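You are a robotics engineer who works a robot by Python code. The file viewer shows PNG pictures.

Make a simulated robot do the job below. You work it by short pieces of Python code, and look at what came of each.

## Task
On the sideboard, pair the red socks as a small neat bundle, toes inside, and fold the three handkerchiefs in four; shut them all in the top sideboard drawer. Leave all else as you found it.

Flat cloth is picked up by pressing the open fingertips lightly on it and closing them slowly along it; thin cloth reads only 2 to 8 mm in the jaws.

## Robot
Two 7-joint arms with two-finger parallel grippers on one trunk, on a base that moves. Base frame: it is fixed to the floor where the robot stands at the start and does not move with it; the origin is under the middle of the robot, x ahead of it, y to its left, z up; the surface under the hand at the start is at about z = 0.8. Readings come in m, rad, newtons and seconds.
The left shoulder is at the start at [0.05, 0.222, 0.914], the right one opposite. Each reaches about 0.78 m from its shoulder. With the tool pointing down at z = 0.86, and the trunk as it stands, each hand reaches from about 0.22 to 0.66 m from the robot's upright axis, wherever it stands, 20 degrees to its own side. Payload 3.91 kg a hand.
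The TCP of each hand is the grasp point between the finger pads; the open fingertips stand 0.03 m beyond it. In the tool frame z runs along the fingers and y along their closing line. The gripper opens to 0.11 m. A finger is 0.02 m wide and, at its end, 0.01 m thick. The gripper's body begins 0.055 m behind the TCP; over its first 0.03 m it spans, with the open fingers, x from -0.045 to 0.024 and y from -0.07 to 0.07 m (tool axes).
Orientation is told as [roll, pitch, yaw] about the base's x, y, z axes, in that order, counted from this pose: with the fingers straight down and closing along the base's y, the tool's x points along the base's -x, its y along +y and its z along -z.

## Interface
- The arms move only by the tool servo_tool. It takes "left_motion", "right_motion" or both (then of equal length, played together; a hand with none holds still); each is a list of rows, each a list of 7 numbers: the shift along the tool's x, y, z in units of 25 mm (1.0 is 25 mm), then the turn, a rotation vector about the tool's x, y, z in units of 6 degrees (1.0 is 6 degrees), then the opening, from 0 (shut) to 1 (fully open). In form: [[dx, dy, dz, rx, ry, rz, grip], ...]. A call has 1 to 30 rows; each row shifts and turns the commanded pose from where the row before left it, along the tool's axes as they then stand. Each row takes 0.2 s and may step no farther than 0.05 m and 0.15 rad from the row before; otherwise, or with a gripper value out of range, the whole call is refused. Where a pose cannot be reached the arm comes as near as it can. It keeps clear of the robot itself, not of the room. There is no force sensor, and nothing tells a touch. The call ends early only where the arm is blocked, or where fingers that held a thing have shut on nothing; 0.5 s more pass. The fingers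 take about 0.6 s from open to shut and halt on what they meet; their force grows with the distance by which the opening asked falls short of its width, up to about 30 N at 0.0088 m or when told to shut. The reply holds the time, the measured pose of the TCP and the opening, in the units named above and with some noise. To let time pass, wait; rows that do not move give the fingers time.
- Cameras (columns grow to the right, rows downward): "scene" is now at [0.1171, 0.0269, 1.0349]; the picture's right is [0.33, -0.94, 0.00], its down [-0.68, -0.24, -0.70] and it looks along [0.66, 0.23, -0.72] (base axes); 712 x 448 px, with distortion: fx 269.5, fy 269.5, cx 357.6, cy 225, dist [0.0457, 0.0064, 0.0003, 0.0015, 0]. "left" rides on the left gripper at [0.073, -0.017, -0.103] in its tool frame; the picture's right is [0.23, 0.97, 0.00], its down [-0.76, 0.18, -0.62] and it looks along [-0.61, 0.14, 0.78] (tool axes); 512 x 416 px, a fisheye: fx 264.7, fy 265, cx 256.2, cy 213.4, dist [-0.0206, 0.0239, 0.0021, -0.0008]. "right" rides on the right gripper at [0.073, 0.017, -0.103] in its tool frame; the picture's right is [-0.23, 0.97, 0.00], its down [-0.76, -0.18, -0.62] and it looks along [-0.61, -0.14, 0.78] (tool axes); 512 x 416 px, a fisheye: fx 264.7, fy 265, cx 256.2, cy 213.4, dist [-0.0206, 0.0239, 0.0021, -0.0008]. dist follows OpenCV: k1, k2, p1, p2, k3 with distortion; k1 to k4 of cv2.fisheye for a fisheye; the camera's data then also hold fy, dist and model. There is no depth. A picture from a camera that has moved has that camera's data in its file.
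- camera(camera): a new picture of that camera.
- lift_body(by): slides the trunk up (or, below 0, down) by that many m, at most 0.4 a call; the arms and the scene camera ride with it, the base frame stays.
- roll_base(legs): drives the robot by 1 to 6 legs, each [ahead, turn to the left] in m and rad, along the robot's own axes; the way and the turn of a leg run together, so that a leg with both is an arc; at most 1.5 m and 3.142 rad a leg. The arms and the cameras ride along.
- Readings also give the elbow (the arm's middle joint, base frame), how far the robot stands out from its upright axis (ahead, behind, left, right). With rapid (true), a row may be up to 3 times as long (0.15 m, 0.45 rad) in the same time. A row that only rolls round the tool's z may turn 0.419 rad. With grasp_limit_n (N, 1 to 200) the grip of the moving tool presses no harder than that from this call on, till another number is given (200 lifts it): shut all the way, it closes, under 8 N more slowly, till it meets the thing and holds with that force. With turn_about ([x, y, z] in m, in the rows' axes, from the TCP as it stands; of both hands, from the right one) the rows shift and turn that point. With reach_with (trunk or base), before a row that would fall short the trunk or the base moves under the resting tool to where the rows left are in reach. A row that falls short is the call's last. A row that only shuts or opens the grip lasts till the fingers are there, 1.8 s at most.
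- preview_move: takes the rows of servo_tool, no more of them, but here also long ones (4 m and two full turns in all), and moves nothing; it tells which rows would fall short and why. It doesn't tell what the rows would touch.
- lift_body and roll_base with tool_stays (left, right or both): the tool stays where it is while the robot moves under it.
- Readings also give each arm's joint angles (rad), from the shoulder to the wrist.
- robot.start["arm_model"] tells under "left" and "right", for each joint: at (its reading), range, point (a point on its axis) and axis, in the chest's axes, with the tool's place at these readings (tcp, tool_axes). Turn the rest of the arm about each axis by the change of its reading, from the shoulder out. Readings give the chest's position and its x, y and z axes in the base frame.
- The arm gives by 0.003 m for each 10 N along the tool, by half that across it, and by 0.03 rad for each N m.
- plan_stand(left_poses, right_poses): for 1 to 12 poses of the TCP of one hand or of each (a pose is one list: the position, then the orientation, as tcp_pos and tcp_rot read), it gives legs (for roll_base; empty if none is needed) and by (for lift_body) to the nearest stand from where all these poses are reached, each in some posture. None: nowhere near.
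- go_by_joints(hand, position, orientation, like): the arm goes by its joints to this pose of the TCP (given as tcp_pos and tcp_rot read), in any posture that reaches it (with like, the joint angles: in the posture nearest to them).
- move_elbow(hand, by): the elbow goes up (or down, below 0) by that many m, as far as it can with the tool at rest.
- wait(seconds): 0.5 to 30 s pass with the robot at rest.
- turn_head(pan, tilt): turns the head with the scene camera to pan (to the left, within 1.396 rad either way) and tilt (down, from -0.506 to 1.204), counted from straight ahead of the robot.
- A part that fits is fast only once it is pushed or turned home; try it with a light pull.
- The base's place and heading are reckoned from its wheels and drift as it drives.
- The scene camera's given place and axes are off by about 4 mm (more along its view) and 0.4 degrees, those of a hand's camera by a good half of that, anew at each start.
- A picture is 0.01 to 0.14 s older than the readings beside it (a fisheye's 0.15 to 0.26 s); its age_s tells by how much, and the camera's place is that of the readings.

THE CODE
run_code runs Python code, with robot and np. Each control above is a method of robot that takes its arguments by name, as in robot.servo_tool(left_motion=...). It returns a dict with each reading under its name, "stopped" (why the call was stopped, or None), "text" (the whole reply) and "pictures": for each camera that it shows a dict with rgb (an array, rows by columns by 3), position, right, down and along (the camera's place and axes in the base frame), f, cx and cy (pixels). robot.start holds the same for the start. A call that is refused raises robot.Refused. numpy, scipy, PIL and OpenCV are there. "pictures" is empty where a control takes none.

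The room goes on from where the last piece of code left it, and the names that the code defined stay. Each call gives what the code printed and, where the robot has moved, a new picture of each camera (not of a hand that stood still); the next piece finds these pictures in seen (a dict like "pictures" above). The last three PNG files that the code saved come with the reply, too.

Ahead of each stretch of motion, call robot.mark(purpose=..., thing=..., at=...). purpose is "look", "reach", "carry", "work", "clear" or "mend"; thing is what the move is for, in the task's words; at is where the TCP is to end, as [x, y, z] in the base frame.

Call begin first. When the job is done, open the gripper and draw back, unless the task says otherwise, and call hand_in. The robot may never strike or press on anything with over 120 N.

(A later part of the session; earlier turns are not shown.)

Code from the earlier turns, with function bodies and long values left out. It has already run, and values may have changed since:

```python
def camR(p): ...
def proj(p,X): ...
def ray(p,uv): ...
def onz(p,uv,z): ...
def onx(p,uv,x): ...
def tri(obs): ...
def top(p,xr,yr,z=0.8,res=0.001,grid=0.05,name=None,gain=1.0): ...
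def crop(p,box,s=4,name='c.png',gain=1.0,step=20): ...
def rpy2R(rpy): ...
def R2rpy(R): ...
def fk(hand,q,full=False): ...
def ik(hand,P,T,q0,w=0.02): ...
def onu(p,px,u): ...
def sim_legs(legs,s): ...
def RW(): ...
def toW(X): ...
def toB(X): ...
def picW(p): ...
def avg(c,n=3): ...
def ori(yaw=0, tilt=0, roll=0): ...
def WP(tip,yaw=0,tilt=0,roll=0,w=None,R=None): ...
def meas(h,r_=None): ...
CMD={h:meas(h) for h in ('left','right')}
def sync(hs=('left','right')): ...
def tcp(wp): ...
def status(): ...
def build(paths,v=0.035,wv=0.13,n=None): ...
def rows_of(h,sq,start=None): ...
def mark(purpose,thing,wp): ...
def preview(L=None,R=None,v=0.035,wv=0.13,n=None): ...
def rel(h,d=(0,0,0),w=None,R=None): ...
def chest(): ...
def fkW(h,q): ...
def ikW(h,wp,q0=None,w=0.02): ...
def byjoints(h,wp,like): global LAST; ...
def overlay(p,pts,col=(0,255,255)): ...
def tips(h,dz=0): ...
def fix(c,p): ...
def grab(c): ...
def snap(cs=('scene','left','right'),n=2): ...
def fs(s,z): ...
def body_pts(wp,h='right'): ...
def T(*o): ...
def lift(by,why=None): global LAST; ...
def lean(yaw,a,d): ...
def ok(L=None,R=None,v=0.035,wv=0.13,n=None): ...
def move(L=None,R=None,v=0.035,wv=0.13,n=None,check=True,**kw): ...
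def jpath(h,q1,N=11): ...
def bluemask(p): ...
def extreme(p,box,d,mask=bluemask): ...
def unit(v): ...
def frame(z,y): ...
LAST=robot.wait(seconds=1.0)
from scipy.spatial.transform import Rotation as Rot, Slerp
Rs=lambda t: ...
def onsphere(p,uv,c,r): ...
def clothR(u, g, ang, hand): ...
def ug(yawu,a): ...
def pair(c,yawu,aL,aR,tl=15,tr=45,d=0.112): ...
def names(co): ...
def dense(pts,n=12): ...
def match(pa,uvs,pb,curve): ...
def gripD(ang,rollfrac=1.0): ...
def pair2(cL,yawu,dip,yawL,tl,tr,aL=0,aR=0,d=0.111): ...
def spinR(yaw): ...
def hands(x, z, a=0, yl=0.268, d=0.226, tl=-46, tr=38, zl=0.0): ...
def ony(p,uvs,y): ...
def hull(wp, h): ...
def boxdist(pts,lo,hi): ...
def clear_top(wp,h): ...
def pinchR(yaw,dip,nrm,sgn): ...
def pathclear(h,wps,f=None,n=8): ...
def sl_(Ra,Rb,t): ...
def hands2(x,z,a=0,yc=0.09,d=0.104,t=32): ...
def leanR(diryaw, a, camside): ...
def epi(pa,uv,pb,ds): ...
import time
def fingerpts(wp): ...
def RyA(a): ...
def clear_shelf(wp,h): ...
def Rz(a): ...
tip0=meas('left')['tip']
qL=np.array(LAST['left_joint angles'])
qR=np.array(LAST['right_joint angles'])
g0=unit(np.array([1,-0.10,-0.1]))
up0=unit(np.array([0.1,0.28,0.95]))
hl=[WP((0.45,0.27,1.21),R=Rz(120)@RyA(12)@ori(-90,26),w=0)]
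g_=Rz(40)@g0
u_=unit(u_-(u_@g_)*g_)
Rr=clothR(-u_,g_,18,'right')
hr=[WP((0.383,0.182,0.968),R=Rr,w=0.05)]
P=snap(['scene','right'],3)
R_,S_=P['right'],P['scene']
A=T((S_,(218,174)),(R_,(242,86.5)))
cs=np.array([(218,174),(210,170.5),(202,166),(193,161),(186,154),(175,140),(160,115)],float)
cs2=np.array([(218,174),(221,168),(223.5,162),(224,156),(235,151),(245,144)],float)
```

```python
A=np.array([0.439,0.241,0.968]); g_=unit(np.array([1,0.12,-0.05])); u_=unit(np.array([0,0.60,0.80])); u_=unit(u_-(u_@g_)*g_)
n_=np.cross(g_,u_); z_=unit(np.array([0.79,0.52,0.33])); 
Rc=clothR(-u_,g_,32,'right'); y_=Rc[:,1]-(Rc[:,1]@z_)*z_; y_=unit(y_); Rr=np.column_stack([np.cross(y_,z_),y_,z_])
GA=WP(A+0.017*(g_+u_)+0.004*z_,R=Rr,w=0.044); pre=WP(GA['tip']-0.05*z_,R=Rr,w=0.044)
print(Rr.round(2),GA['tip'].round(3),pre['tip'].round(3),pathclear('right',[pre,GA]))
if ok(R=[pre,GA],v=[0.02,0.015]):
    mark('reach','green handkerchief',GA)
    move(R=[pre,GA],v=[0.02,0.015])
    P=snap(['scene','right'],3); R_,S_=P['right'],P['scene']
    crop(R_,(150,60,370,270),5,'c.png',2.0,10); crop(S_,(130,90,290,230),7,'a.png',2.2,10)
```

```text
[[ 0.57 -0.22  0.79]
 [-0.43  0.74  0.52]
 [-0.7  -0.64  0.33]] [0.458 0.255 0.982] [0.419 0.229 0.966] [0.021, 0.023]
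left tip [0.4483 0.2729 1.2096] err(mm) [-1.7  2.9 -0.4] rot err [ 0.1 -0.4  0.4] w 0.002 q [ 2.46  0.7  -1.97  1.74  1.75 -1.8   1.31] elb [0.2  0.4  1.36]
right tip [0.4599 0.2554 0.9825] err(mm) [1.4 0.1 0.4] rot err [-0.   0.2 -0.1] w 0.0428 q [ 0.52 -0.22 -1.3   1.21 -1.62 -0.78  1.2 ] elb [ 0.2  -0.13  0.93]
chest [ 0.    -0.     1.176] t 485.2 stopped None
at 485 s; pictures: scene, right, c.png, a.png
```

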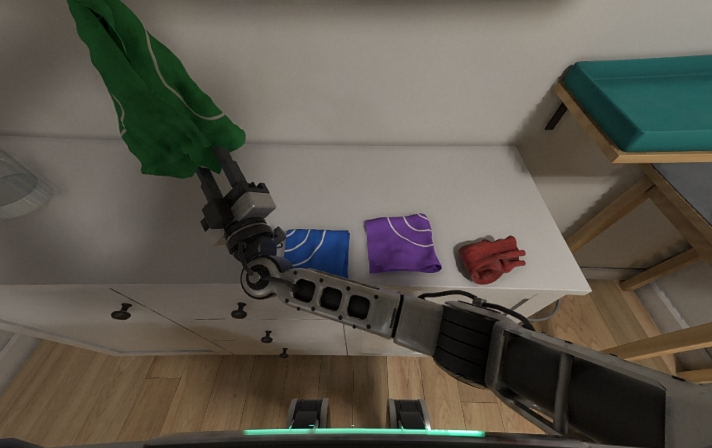

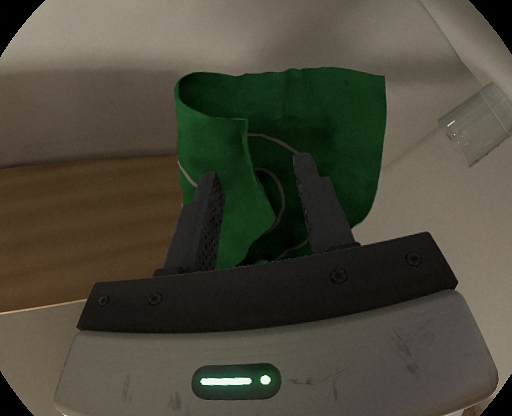

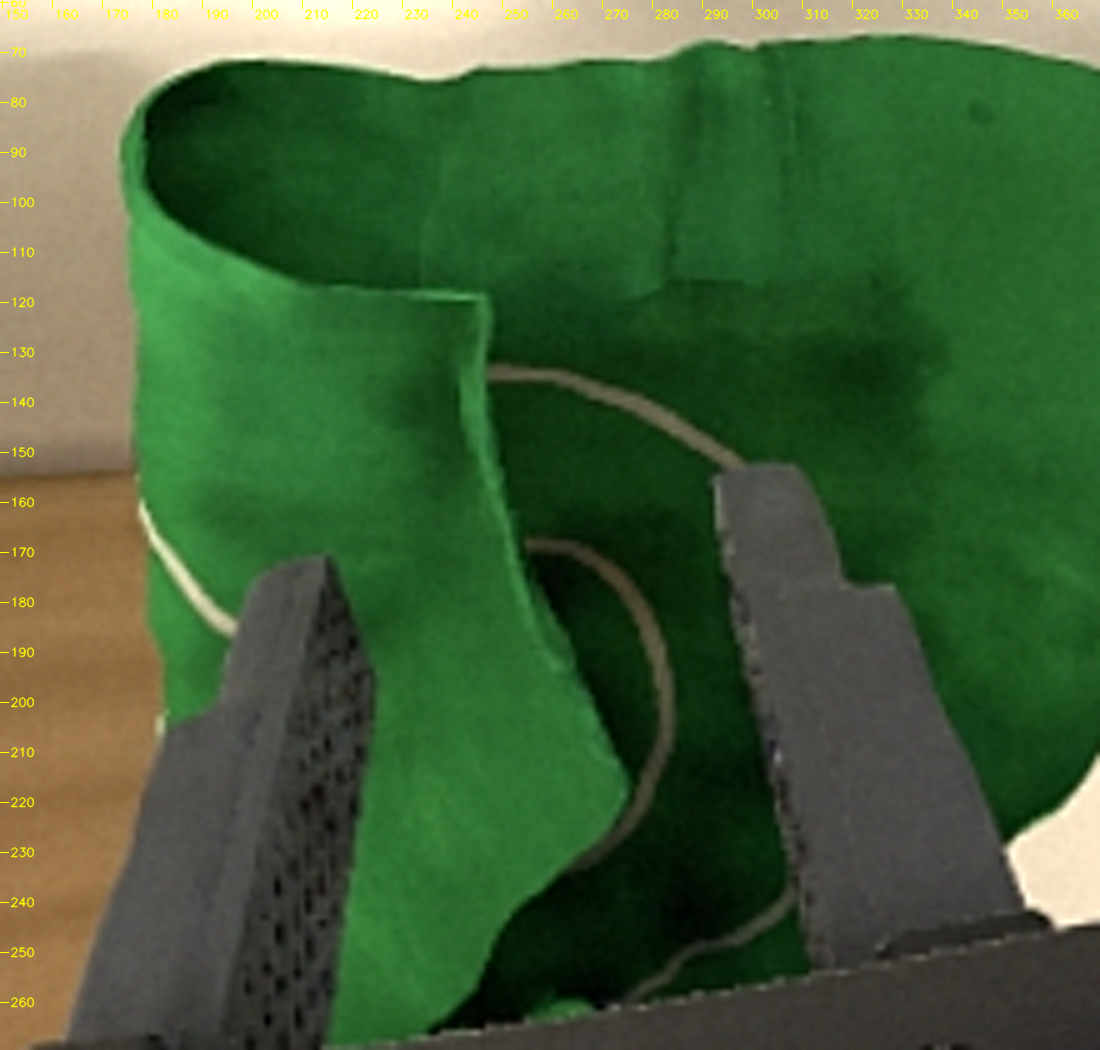

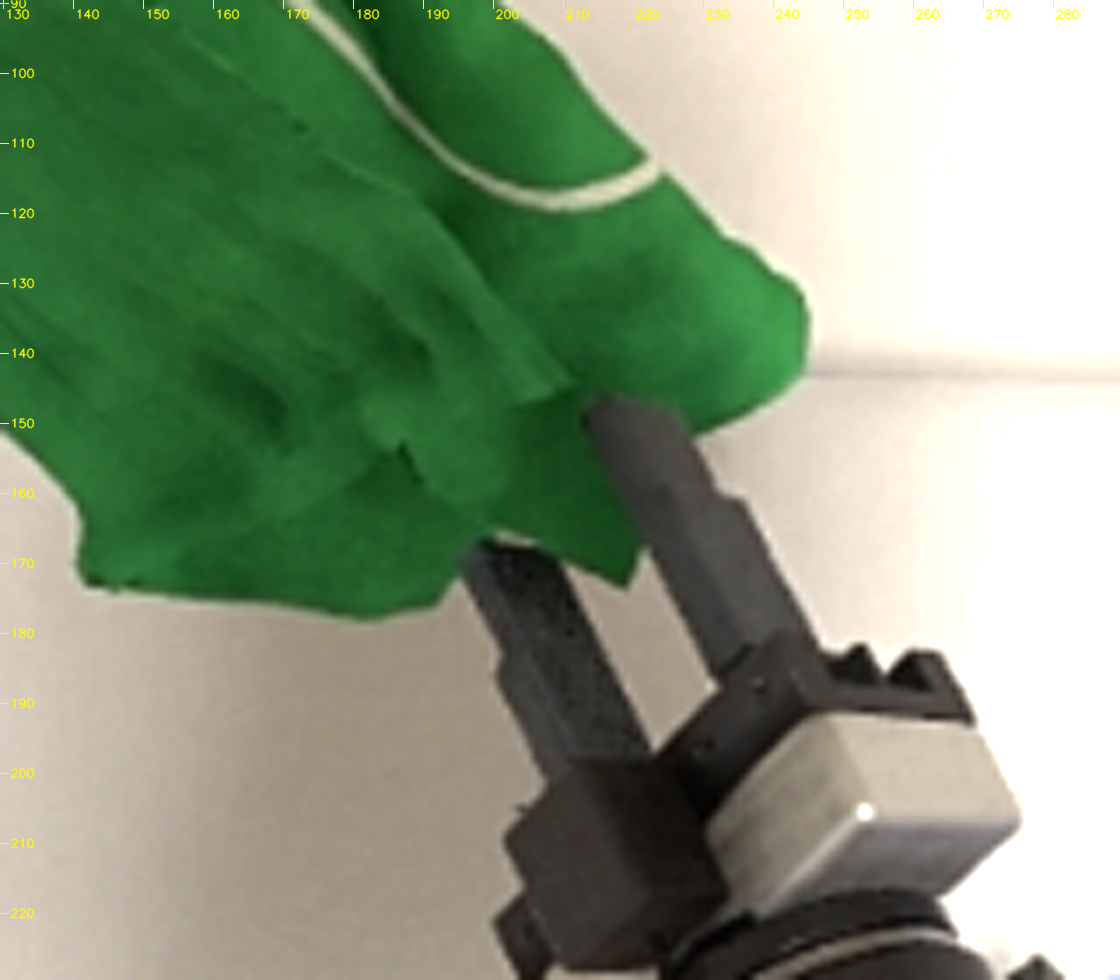

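```python
m=meas('right')
cur=np.array([(246,119),(243,135),(246,150),(252,172),(262,195),(275,217),(265,233),(250,245)],float)
r=match(S_,[(218.5,173),(208,168.5),(200,165)],R_,cur)
for rr in r: print([( (m['R'].T@(x[0]-m['tip'])).round(4),x[1].round(1)) for x in rr])
a_t=m['R'].T@(r[0][-1][0]-m['tip'])
if -0.04<a_t[2]<-0.015 and abs(a_t[0])<0.012:
    move(R=[dict(GA,w=0.0),dict(GA,w=0.0)],n=[4,1])
    P=snap(['scene','right'],2); R_,S_=P['right'],P['scene']
    crop(R_,(150,60,370,270),4,'c.png',2.0,10)
```

```text
[(array([ 0.0063,  0.0026, -0.0266]), array([259.5, 189.2]))]
[(array([-0.008 ,  0.0038, -0.019 ]), array([266.3, 202.3]))]
[(array([-0.0185,  0.0044, -0.0135]), array([271.8, 211.5])), (array([-0.0278, -0.0057, -0.0232]), array([258.8, 238. ]))]
left tip [0.4483 0.273  1.2096] err(mm) [-1.7  3.  -0.4] rot err [ 0.1 -0.4  0.4] w 0.002 q [ 2.46  0.7  -1.97  1.73  1.75 -1.8   1.31] elb [0.2  0.4  1.36]
right tip [0.46   0.2551 0.9821] err(mm) [ 1.5 -0.1  0. ] rot err [-0.   0.3 -0.1] w 0.002 q [ 0.52 -0.22 -1.29  1.21 -1.62 -0.78  1.19] elb [ 0.2  -0.13  0.93]
chest [ 0.    -0.     1.176] t 486.6 stopped None
at 487 s; pictures: scene, right, c.png
```

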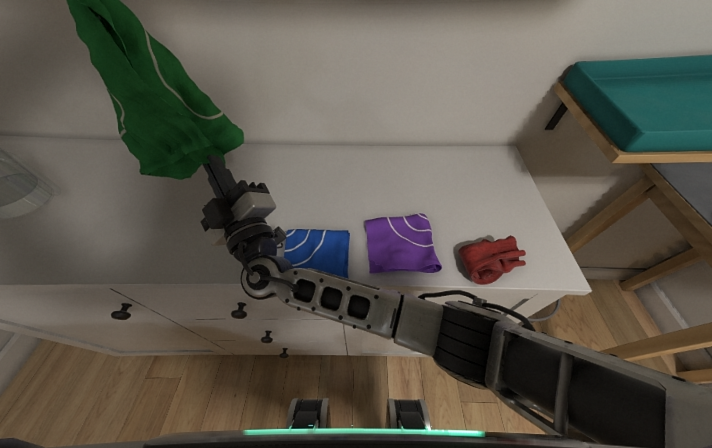

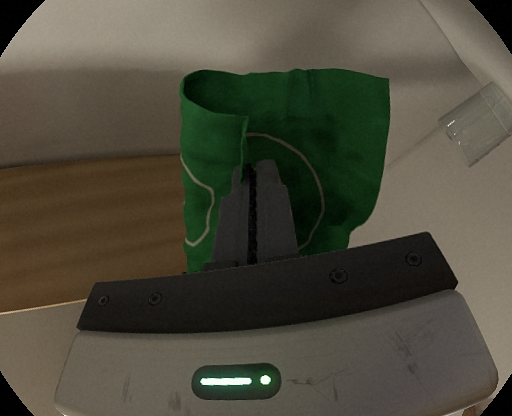

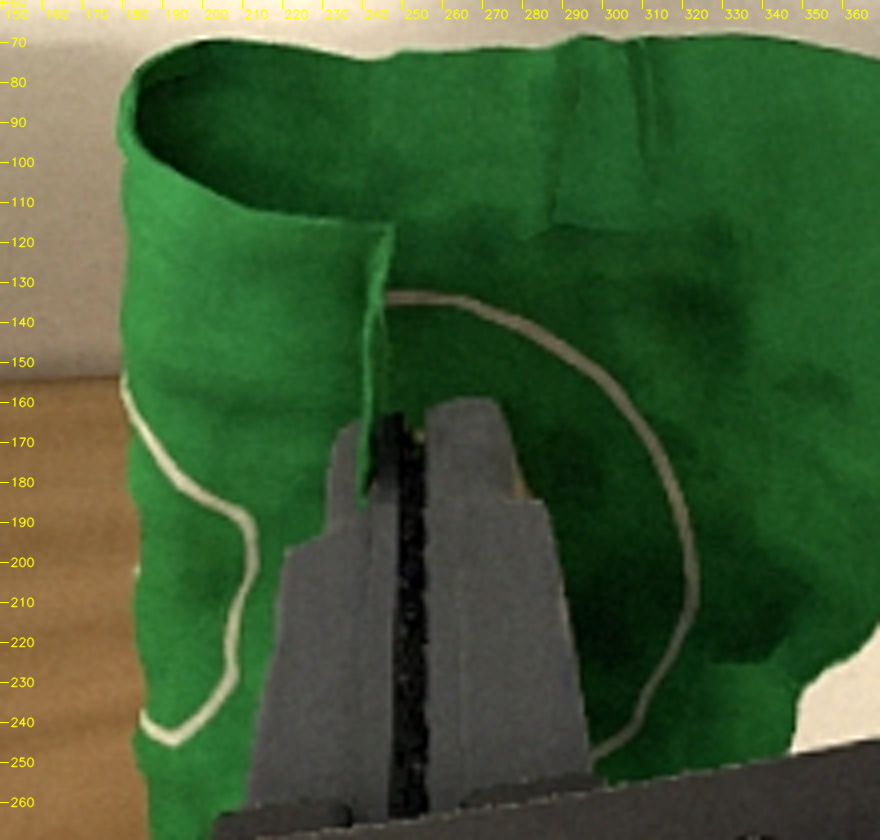

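```python
hl=[WP((0.43,0.33,1.19),R=Rz(15)@ori(60,-10),w=0),WP((0.40,0.40,1.10),R=ori(105,-50),w=0),WP((0.385,0.365,1.02),R=ori(115,-72),w=0),WP((0.385,0.30,0.975),R=ori(120,-85),w=0)]
hr=[WP((0.45,0.21,1.02),R=sl_(GA['R'],RyA(35)@ori(90,30),0.35),w=0),WP((0.44,0.19,1.08),R=sl_(GA['R'],RyA(35)@ori(90,30),0.75),w=0),WP((0.435,0.195,1.14),R=RyA(38)@ori(90,22),w=0),WP((0.43,0.21,1.17),R=RyA(35)@ori(90,12),w=0)]
sq=build({'left':hl,'right':hr},0.03,0.13)
print(len(sq['left']),[round(np.linalg.norm(a['tip']-b['tip']),3) for a,b in zip(sq['left'],sq['right'])])
from scipy.spatial.distance import cdist
print([round(cdist(hull(a,'left'),hull(b,'right')).min(),3) for a,b in zip(sq['left'],sq['right'])])
print(pathclear('left',hl,clear_shelf),pathclear('right',hr,clear_shelf),pathclear('left',hl),pathclear('right',hr))
for h,pp in (('left',hl),('right',hr)):
    q=np.array(LAST[h+'_joint angles'])
    for w_ in pp:
        q,e1,e2=ikW(h,w_,q); print(h,q.round(2),round(e1,4),round(e2,3))
print(ok(L=hl,R=hr,v=0.03))
```

```text
23 [np.float64(0.223), np.float64(0.219), np.float64(0.215), np.float64(0.212), np.float64(0.21), np.float64(0.208), np.float64(0.208), np.float64(0.208), np.float64(0.209), np.float64(0.201), np.float64(0.195), np.float64(0.193), np.float64(0.194), np.float64(0.198), np.float64(0.205), np.float64(0.215), np.float64(0.205), np.float64(0.202), np.float64(0.205), np.float64(0.214), np.float64(0.21), np.float64(0.211), np.float64(0.219)]
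[np.float64(0.196), np.float64(0.192), np.float64(0.189), np.float64(0.187), np.float64(0.186), np.float64(0.186), np.float64(0.188), np.float64(0.189), np.float64(0.191), np.float64(0.183), np.float64(0.178), np.float64(0.177), np.float64(0.178), np.float64(0.182), np.float64(0.189), np.float64(0.197), np.float64(0.186), np.float64(0.182), np.float64(0.184), np.float64(0.193), np.float64(0.189), np.float64(0.191), np.float64(0.2)]
[0.0014, 0.0134, 0.1147, 0.2195] [0.2385, 0.1535, 0.1016, 0.0854] [0.3883, 0.2923, 0.2035, 0.1376] [0.0487, 0.1489, 0.2712, 0.3348]
left [ 2.37  0.92 -2.    1.37  2.16 -1.86  1.75] 0.0 0.0
left [ 2.26  1.5  -2.09  1.45  2.45 -1.54  1.81] 0.0 0.0
left [ 2.21  1.75 -2.39  1.66  2.75 -1.16  1.51] 0.0 0.0
left [ 2.18  1.88 -2.54  1.93  2.83 -0.83  1.35] 0.0208 0.113
right [ 0.86  0.06 -1.44  1.8  -0.48 -0.99  0.44] 0.0 0.0
right [ 1.19  0.03 -1.22  1.91  0.42 -1.36  0.  ] 0.0 0.0
right [ 1.47 -0.21 -1.06  1.6   0.78 -1.72 -0.17] 0.0 0.0
right [ 1.67 -0.37 -1.05  1.3   0.88 -1.83 -0.18] 0.0 0.0
PREVIEW left hand would fall short: row 22, 23 (row 22: joint 3, 5 at its end (1 is at the shoulder); short by 0.019 m and 0.052 rad; another posture of the arm reaches the last pose; with reach_with the robot looks for a place from which the rows are in reach)
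False
at 487 s; pictures: scene
```

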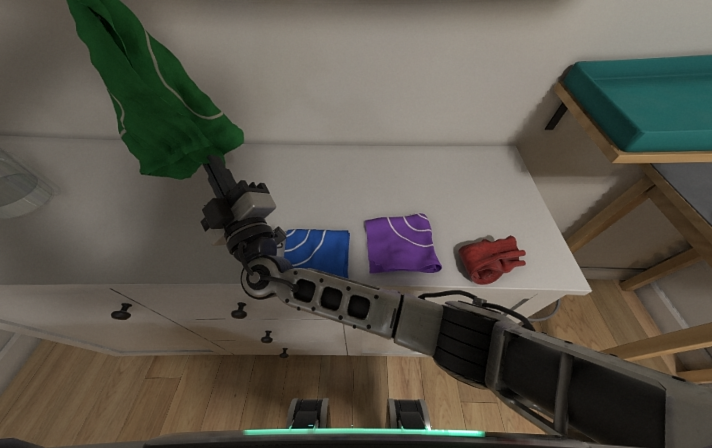

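```python
hl=[WP((0.43,0.33,1.19),R=ori(22,25,8),w=0),WP((0.40,0.40,1.11),R=ori(10,30),w=0),WP((0.39,0.37,1.03),R=ori(-5,38),w=0),WP((0.39,0.315,0.985),R=ori(-20,48),w=0)]
hr=[WP((0.45,0.21,1.02),R=sl_(GA['R'],RyA(40)@ori(90,30),0.35),w=0),WP((0.44,0.19,1.08),R=sl_(GA['R'],RyA(40)@ori(90,30),0.75),w=0),WP((0.435,0.19,1.14),R=RyA(40)@ori(90,24),w=0),WP((0.43,0.195,1.165),R=RyA(36)@ori(90,16),w=0)]
sq=build({'left':hl,'right':hr},0.03,0.13)
print(len(sq['left']),np.round([np.linalg.norm(a['tip']-b['tip']) for a,b in zip(sq['left'],sq['right'])],3))
print(min(cdist(hull(a,'left'),hull(b,'right')).min() for a,b in zip(sq['left'],sq['right'])))
print(pathclear('left',hl,clear_shelf),pathclear('right',hr,clear_shelf),pathclear('left',hl),pathclear('right',hr))
for h,pp in (('left',hl),('right',hr)):
    q=np.array(LAST[h+'_joint angles'])
    for w_ in pp:
        q,e1,e2=ikW(h,w_,q); print(h,q.round(2),round(e1,4),round(e2,3))
if ok(L=hl,R=hr,v=0.03):
    mark('carry','green handkerchief',hr[-1])
    move(L=hl,R=hr,v=0.03)
    P=snap(['scene','left'],1)
    crop(P['scene'],(40,0,380,300),3,'a.png',1.8,20)
```

```text
13 [0.215 0.208 0.209 0.198 0.195 0.202 0.216 0.205 0.205 0.216 0.213 0.214
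 0.22 ]
0.09537662704703415
[0.0345, 0.0709, 0.1586, 0.2297] [0.2415, 0.1598, 0.1046, 0.0887] [0.3845, 0.305, 0.2238, 0.1776] [0.0484, 0.1468, 0.2652, 0.3338]
left [ 2.49  0.98 -1.98  1.88  1.68 -1.75  1.16] 0.0 0.0
left [ 2.47  1.54 -2.01  2.13  1.48 -1.55  0.73] 0.0 0.0
left [ 2.36  1.8  -2.15  2.34  1.28 -1.23  0.5 ] 0.0 0.0
left [ 2.28  1.91 -2.36  2.42  1.14 -0.85  0.28] 0.0 0.0
right [ 0.84  0.05 -1.43  1.79 -0.53 -0.98  0.43] 0.0 0.0
right [ 1.17  0.02 -1.24  1.93  0.34 -1.36 -0.01] 0.0 0.0
right [ 1.43 -0.18 -1.05  1.66  0.73 -1.71 -0.19] 0.0 0.0
right [ 1.56 -0.3  -1.01  1.46  0.8  -1.85 -0.19] 0.0 0.0
left tip [0.3896 0.315  0.9862] err(mm) [-0.4 -0.   1.2] rot err [-0.4 -0.9  0.2] w 0.002 q [ 2.06  1.87 -2.18  2.42  1.12 -0.75  0.34] elb [-0.02  0.51  1.13]
right tip [0.4318 0.1958 1.1632] err(mm) [ 1.8  0.8 -1.8] rot err [-0.2  0.7  0.1] w 0.002 q [ 1.52 -0.34 -0.96  1.44  0.75 -1.88 -0.24] elb [ 0.33 -0.1   1.17]
chest [ 0.    -0.     1.175] t 489.8 stopped None
at 490 s; pictures: scene, right, left, a.png
```

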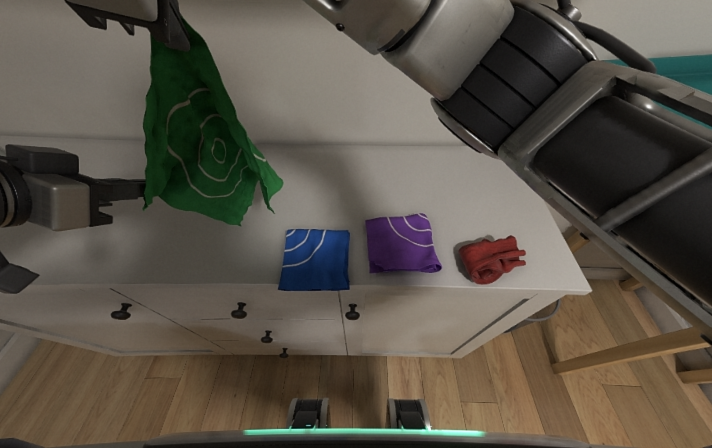

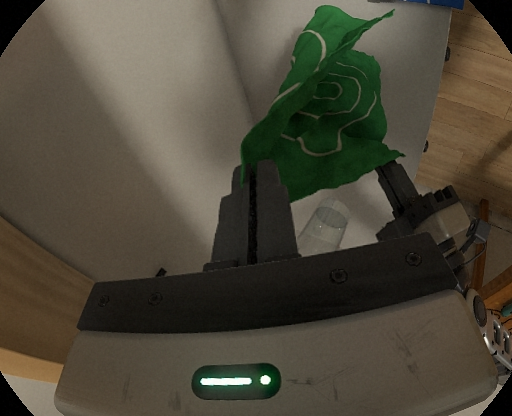

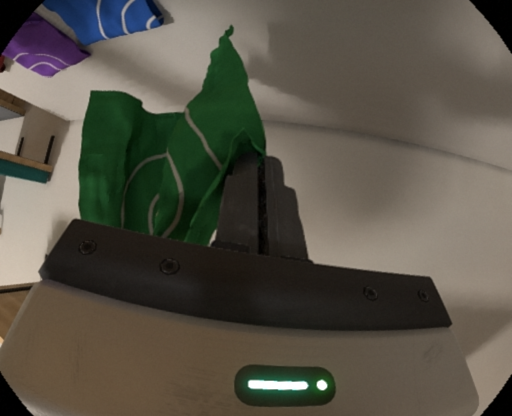

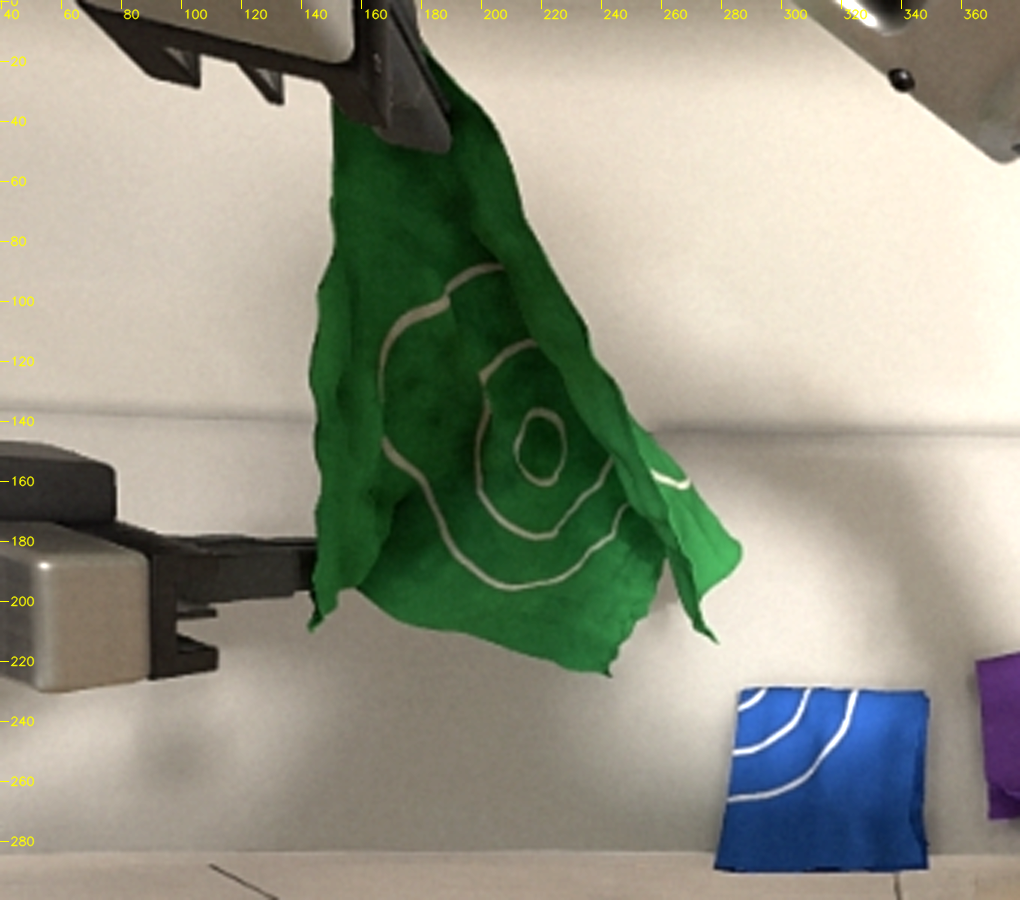

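```python
c=CMD['left']
hl=[dict(c,w=0.03),WP(c['tip']-0.025*c['R'][:,2]+np.array([0,0.012,0]),R=ori(-28,55),w=0.05),WP((0.345,0.345,0.958),R=ori(-45,82),w=0.05)]
q=np.array(LAST['left_joint angles'])
for w_ in hl:
    q,e1,e2=ikW('left',w_,q); print(q.round(2),round(e1,4),round(e2,3))
print(pathclear('left',hl))
if ok(L=hl,n=[2,2,None]):
    mark('reach','green handkerchief',hl[-1])
    move(L=hl,n=[2,2,None])
    time.sleep(1.8)
    P=snap(['scene','left','right'],3); L_,R_,S_=P['left'],P['right'],P['scene']
    crop(S_,(100,20,320,260),4,'a.png',1.9,10)
    crop(L_,(60,0,400,260),3,'b.png',2.0,20)
    crop(R_,(220,0,460,230),4,'c.png',1.7,10)
```

```text
[ 2.06  1.85 -2.18  2.42  1.13 -0.77  0.34] 0.0 0.0
[ 2.1   2.07 -2.14  2.35  1.54 -0.73 -0.25] 0.0 0.0
[ 2.54  2.54 -2.47  1.94  2.17 -1.11 -1.37] 0.0 0.0
[0.1776, 0.1795, 0.1018]
left tip [0.344  0.3459 0.9565] err(mm) [-1.   0.9 -1.5] rot err [-0.4 -0.5  0.2] w 0.05 q [ 2.44  2.44 -2.5   1.94  2.32 -1.   -1.49] elb [-0.09  0.42  1.  ]
right tip [0.4323 0.1952 1.165 ] err(mm) [ 2.3  0.2 -0. ] rot err [ 0.1  0.3 -0.1] w 0.002 q [ 1.52 -0.33 -0.96  1.44  0.74 -1.88 -0.24] elb [ 0.33 -0.1   1.17]
chest [0.    0.    1.175] t 495.1 stopped None
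at 497 s; pictures: scene, left, a.png, b.png, c.png
```

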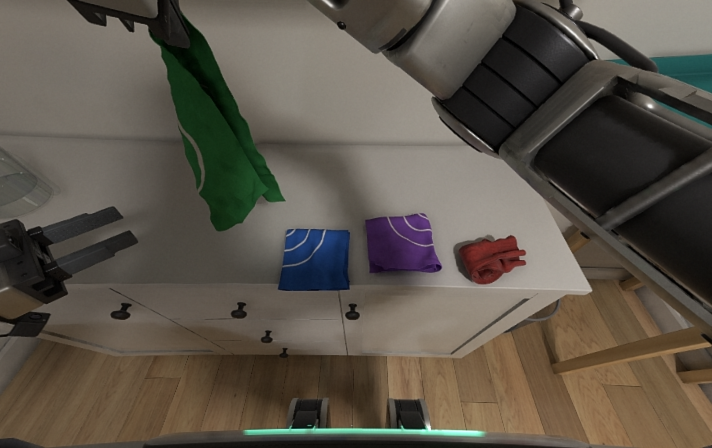

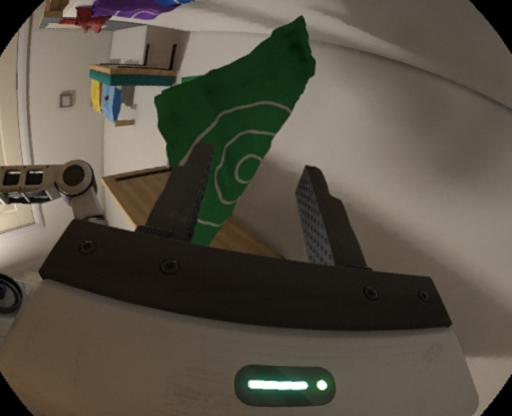

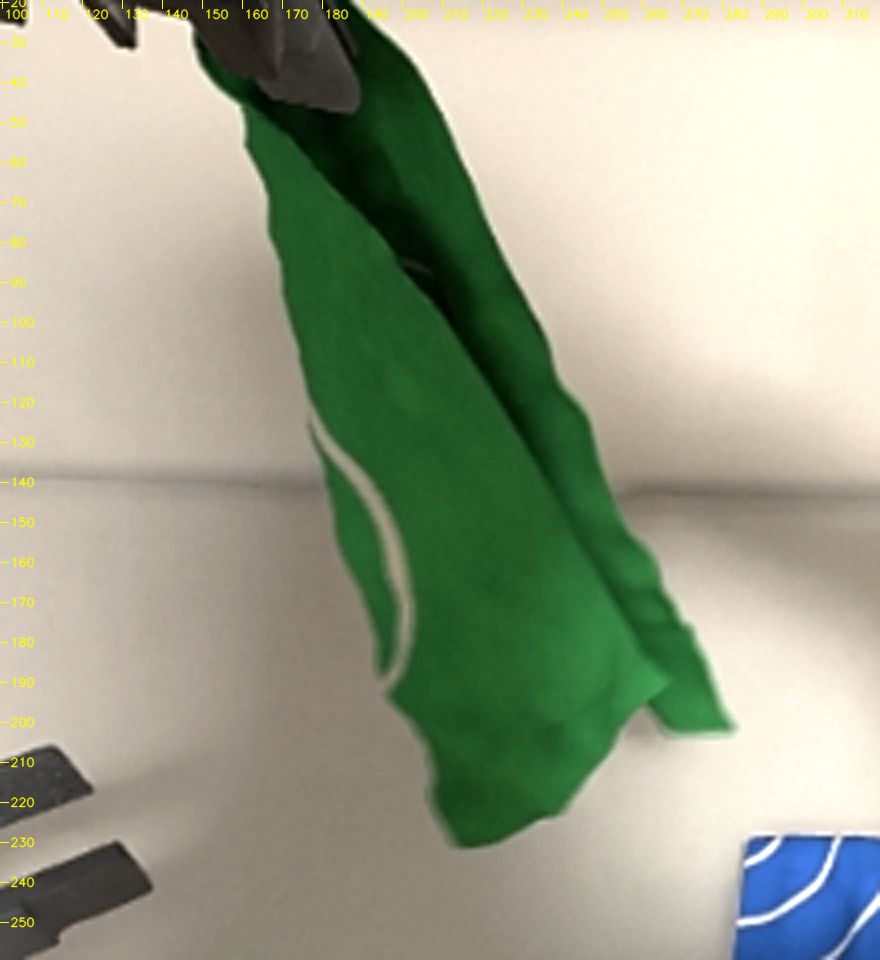

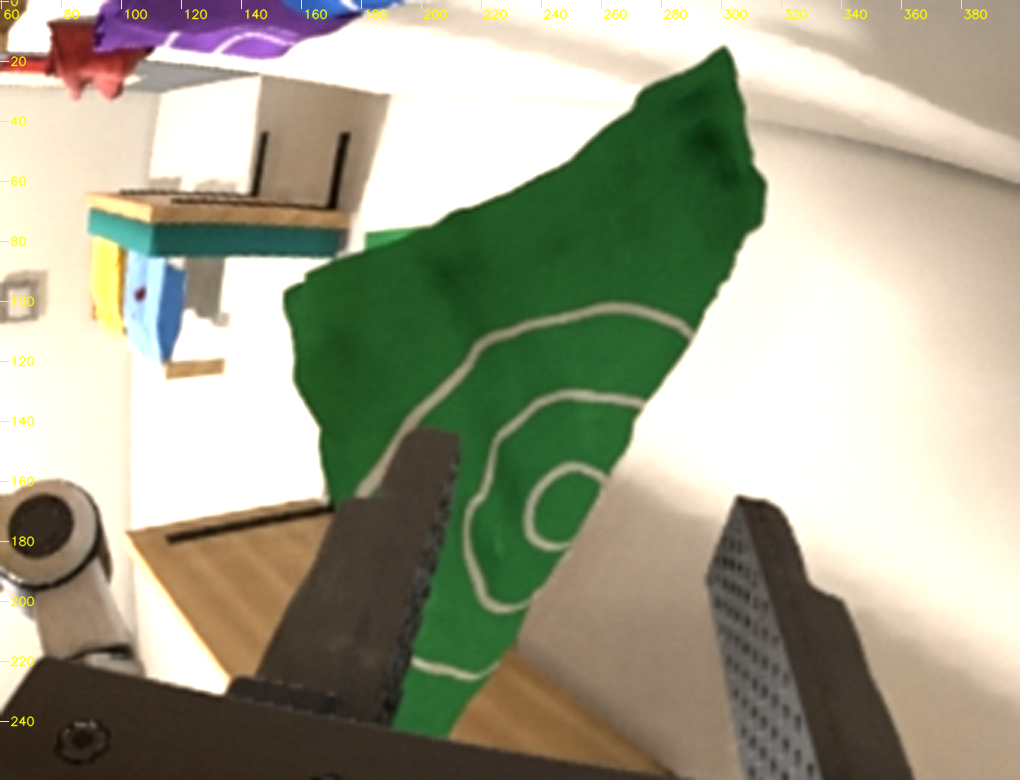

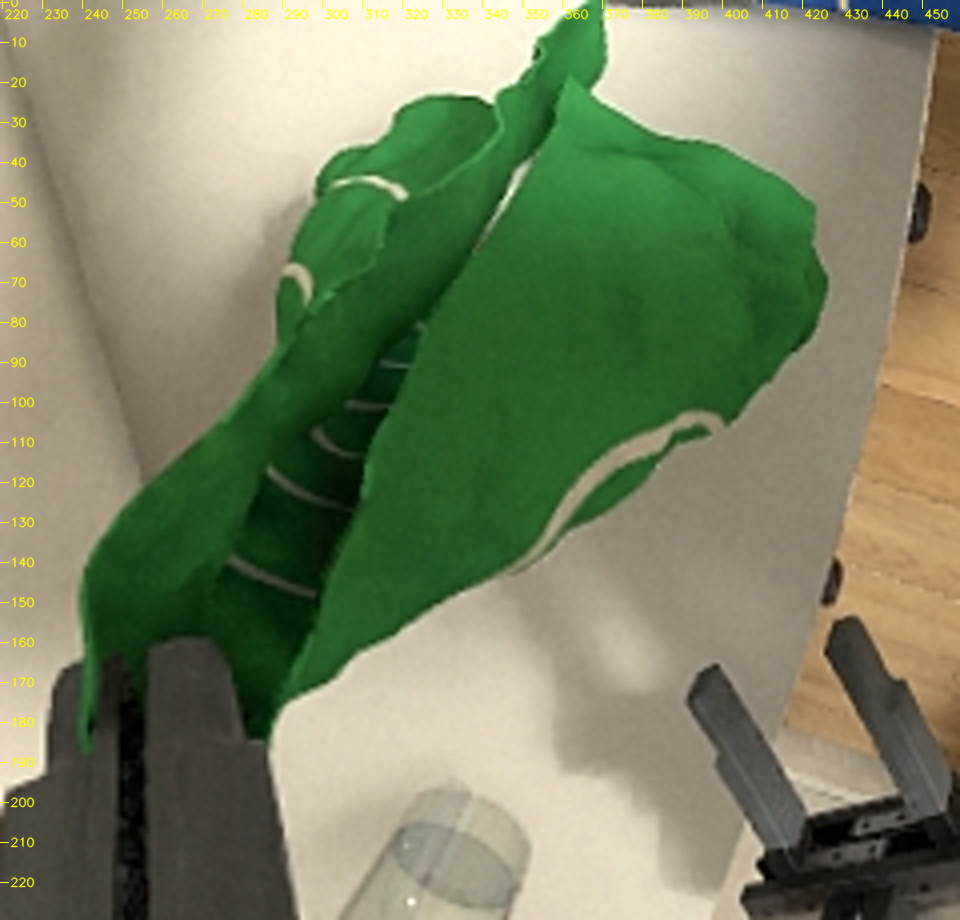

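```python
P=snap(['scene','left','right'],3); L_,R_,S_=P['left'],P['right'],P['scene']
crop(S_,(180,130,310,250),8,'a.png',2.0,10)
crop(L_,(130,40,260,160),8,'b.png',2.5,10)
crop(R_,(290,0,440,110),7,'c.png',1.7,10)
print('H');T((S_,(267,190)),(R_,(361,18)))
print('C');T((S_,(283,202)),(L_,(181,77)))
print('lobe');T((S_,(214,231)),(L_,(154.5,97)))
qR=np.array(LAST['right_joint angles'])
def Rtz(a): return Rot.from_euler('z',np.radians(a)).as_matrix()
for roll in (30,60,90,120,150,180):
    wp=WP(CMD['right']['tip'],R=CMD['right']['R']@Rtz(roll),w=0)
    qR,e1,e2=ikW('right',wp,qR); print(roll,wp['R'][:,0].round(2),qR.round(2),round(e1,4),round(e2,3))
print([l for l in LAST['text'].split('\n') if 'allow' in l])
```

```text
H
[0.428  0.1647 0.943 ] [0.0002 0.0002]
C
[0.4172 0.1394 0.9256] [0.0004 0.0004]
lobe
[0.3415 0.2254 0.94  ] [0.0023 0.0023]
30 [-0.26 -0.83 -0.49] [ 1.46 -0.37 -0.9   1.46  0.65 -1.93  0.23] 0.0 0.0
60 [-0.62 -0.48 -0.62] [ 1.46 -0.37 -0.9   1.46  0.65 -1.93  0.76] 0.0 0.0
90 [-0.81 -0.   -0.59] [ 1.46 -0.37 -0.9   1.46  0.65 -1.93  1.28] 0.0 0.0
120 [-0.78  0.48 -0.4 ] [ 1.46 -0.37 -0.9   1.46  0.65 -1.93  1.81] 0.0 0.0
150 [-0.54  0.83 -0.1 ] [ 1.46 -0.37 -0.9   1.46  0.65 -1.93  2.33] 0.0 0.0
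180 [-0.16  0.96  0.22] [ 1.46 -0.37 -0.9   1.46  0.65 -1.93  2.85] 0.0 0.0
["left joints allow a turn about the tool's z of: [1.571, -4.887]"]
at 497 s; pictures: a.png, b.png, c.png
```

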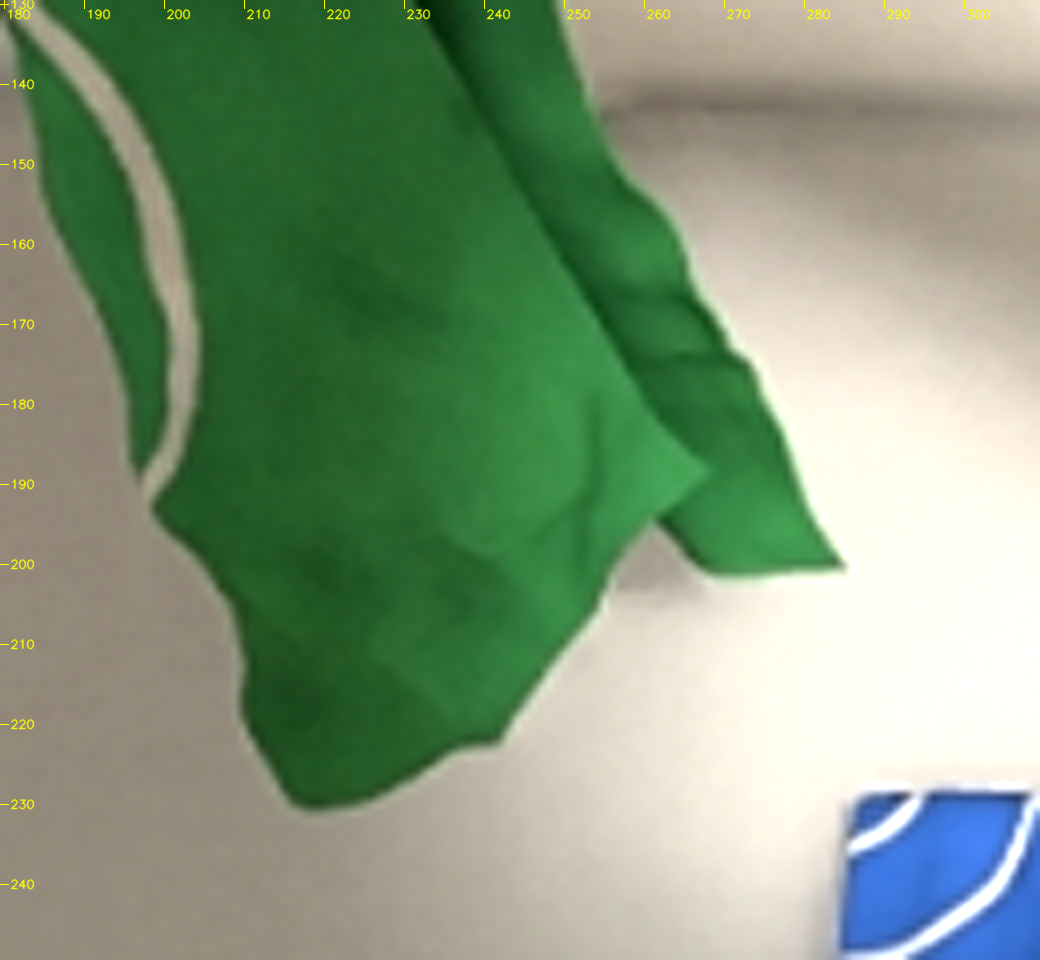

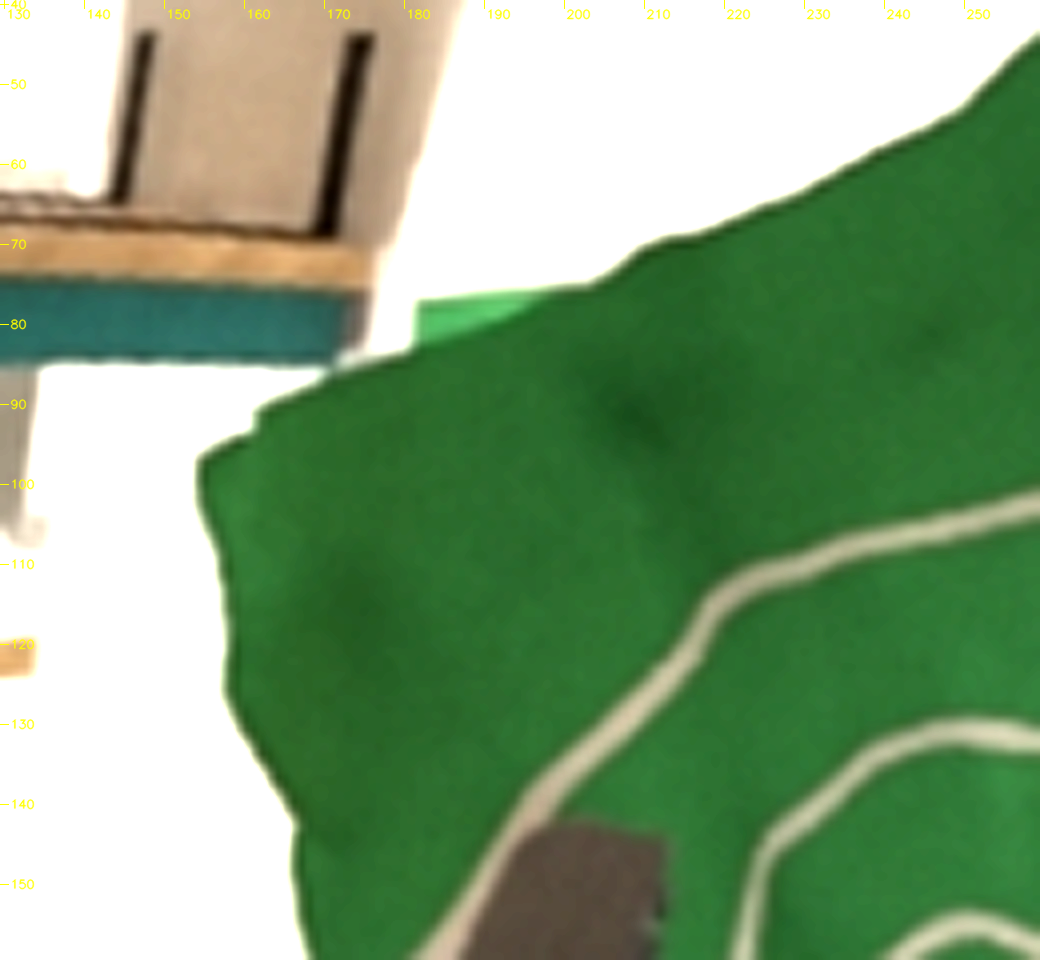

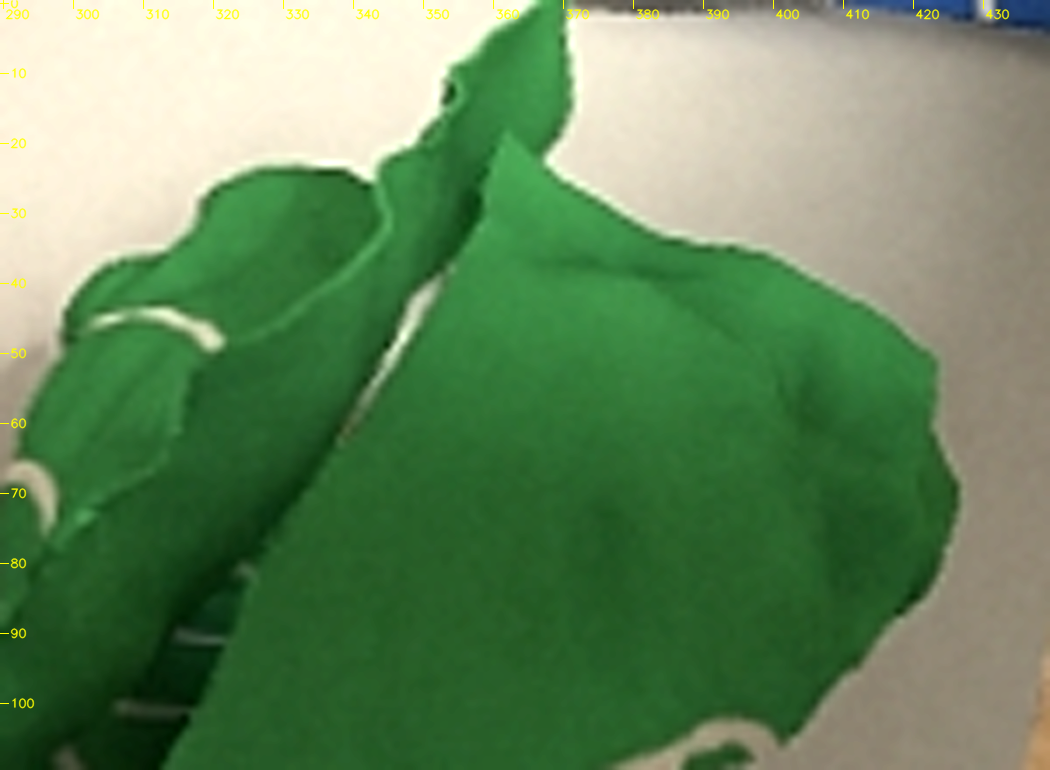

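```python
qR0=np.array(LAST['right_joint angles'])
for tp,a,t in (((0.50,0.02,1.18),36,-35),((0.50,0.0,1.18),42,-40),((0.49,0.05,1.18),45,-38),((0.50,-0.03,1.18),40,-42)):
    hr=[WP((0.47,(0.195+tp[1])/2,1.175),R=RyA((36+a)/2+4)@ori(90,(16+t)/2),w=0),WP(tp,R=RyA(a)@ori(90,t),w=0)]
    q=qR0
    for w_ in hr: q,e1,e2=ikW('right',w_,q)
    print(tp,a,t,q.round(2),round(e1,4),round(e2,3),pathclear('right',hr,clear_shelf),ok(R=hr,v=0.025,wv=0.09))
qL0=np.array(LAST['left_joint angles'])
for w_ in (WP((0.40,0.25,0.96),R=ori(-60,82),w=0.05),WP((0.45,0.16,0.96),R=ori(-70,82),w=0.05),WP((0.49,0.07,0.955),R=ori(-70,85),w=0.05)):
    qL0,e1,e2=ikW('left',w_,qL0); print(qL0.round(2),round(e1,4),round(e2,3))
```

```text
(0.5, 0.02, 1.18) 36 -35 [ 2.13 -0.24 -1.78  1.09  1.46 -1.98 -0.24] 0.0 0.0 [0.0553, 0.023] True
(0.5, 0.0, 1.18) 42 -40 [ 2.17 -0.23 -1.87  1.18  1.46 -1.98 -0.13] 0.0 0.0 [0.0593, 0.0319] True
(0.49, 0.05, 1.18) 45 -38 [ 2.16 -0.37 -1.85  1.04  1.43 -1.98 -0.11] 0.0002 0.001 [0.0618, 0.0438] True
(0.5, -0.03, 1.18) 40 -42 [ 2.19 -0.15 -1.91  1.26  1.5  -1.98 -0.13] 0.0 0.0 [0.0578, 0.0298] True
[ 2.76  2.54 -2.54  2.06  1.96 -1.27 -1.11] 0.0638 0.117
[ 2.77  2.54 -2.54  2.23  1.89 -1.26 -0.97] 0.1514 0.249
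[ 2.7   2.54 -2.54  2.4   1.83 -1.13 -0.85] 0.2335 0.301
at 497 s; pictures: scene
```

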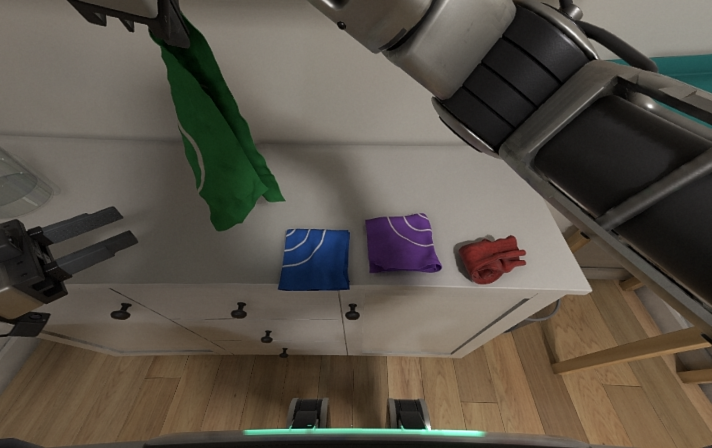

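```python
hr=[WP((0.475,0.12,1.178),R=RyA(44)@ori(90,-11),w=0),WP((0.49,0.04,1.18),R=RyA(44)@ori(90,-38),w=0)]
if ok(R=hr,v=0.02,wv=0.08):
    mark('carry','green handkerchief',hr[-1])
    move(R=hr,v=0.02,wv=0.08)
    time.sleep(1.9)
    P=snap(['scene','left','right'],3); L_,R_,S_=P['left'],P['right'],P['scene']
    crop(S_,(220,0,440,260),4,'a.png',1.9,10)
    crop(L_,(60,0,400,260),3,'b.png',2.0,20)
    crop(R_,(180,0,500,300),3,'c.png',1.7,20)
```

```text
left tip [0.3443 0.3461 0.9563] err(mm) [-0.7  1.1 -1.7] rot err [-0.2 -0.3  0.5] w 0.05 q [ 2.44  2.44 -2.5   1.94  2.31 -1.   -1.49] elb [-0.09  0.42  1.  ]
right tip [0.4923 0.0396 1.1798] err(mm) [ 2.3 -0.4 -0.2] rot err [ 0.1  0.2 -0.2] w 0.002 q [ 2.17 -0.34 -1.87  1.07  1.48 -1.96 -0.12] elb [ 0.28 -0.1   1.33]
chest [ 0.    -0.     1.176] t 500.4 stopped None
at 503 s; pictures: scene, right, a.png, b.png, c.png
```

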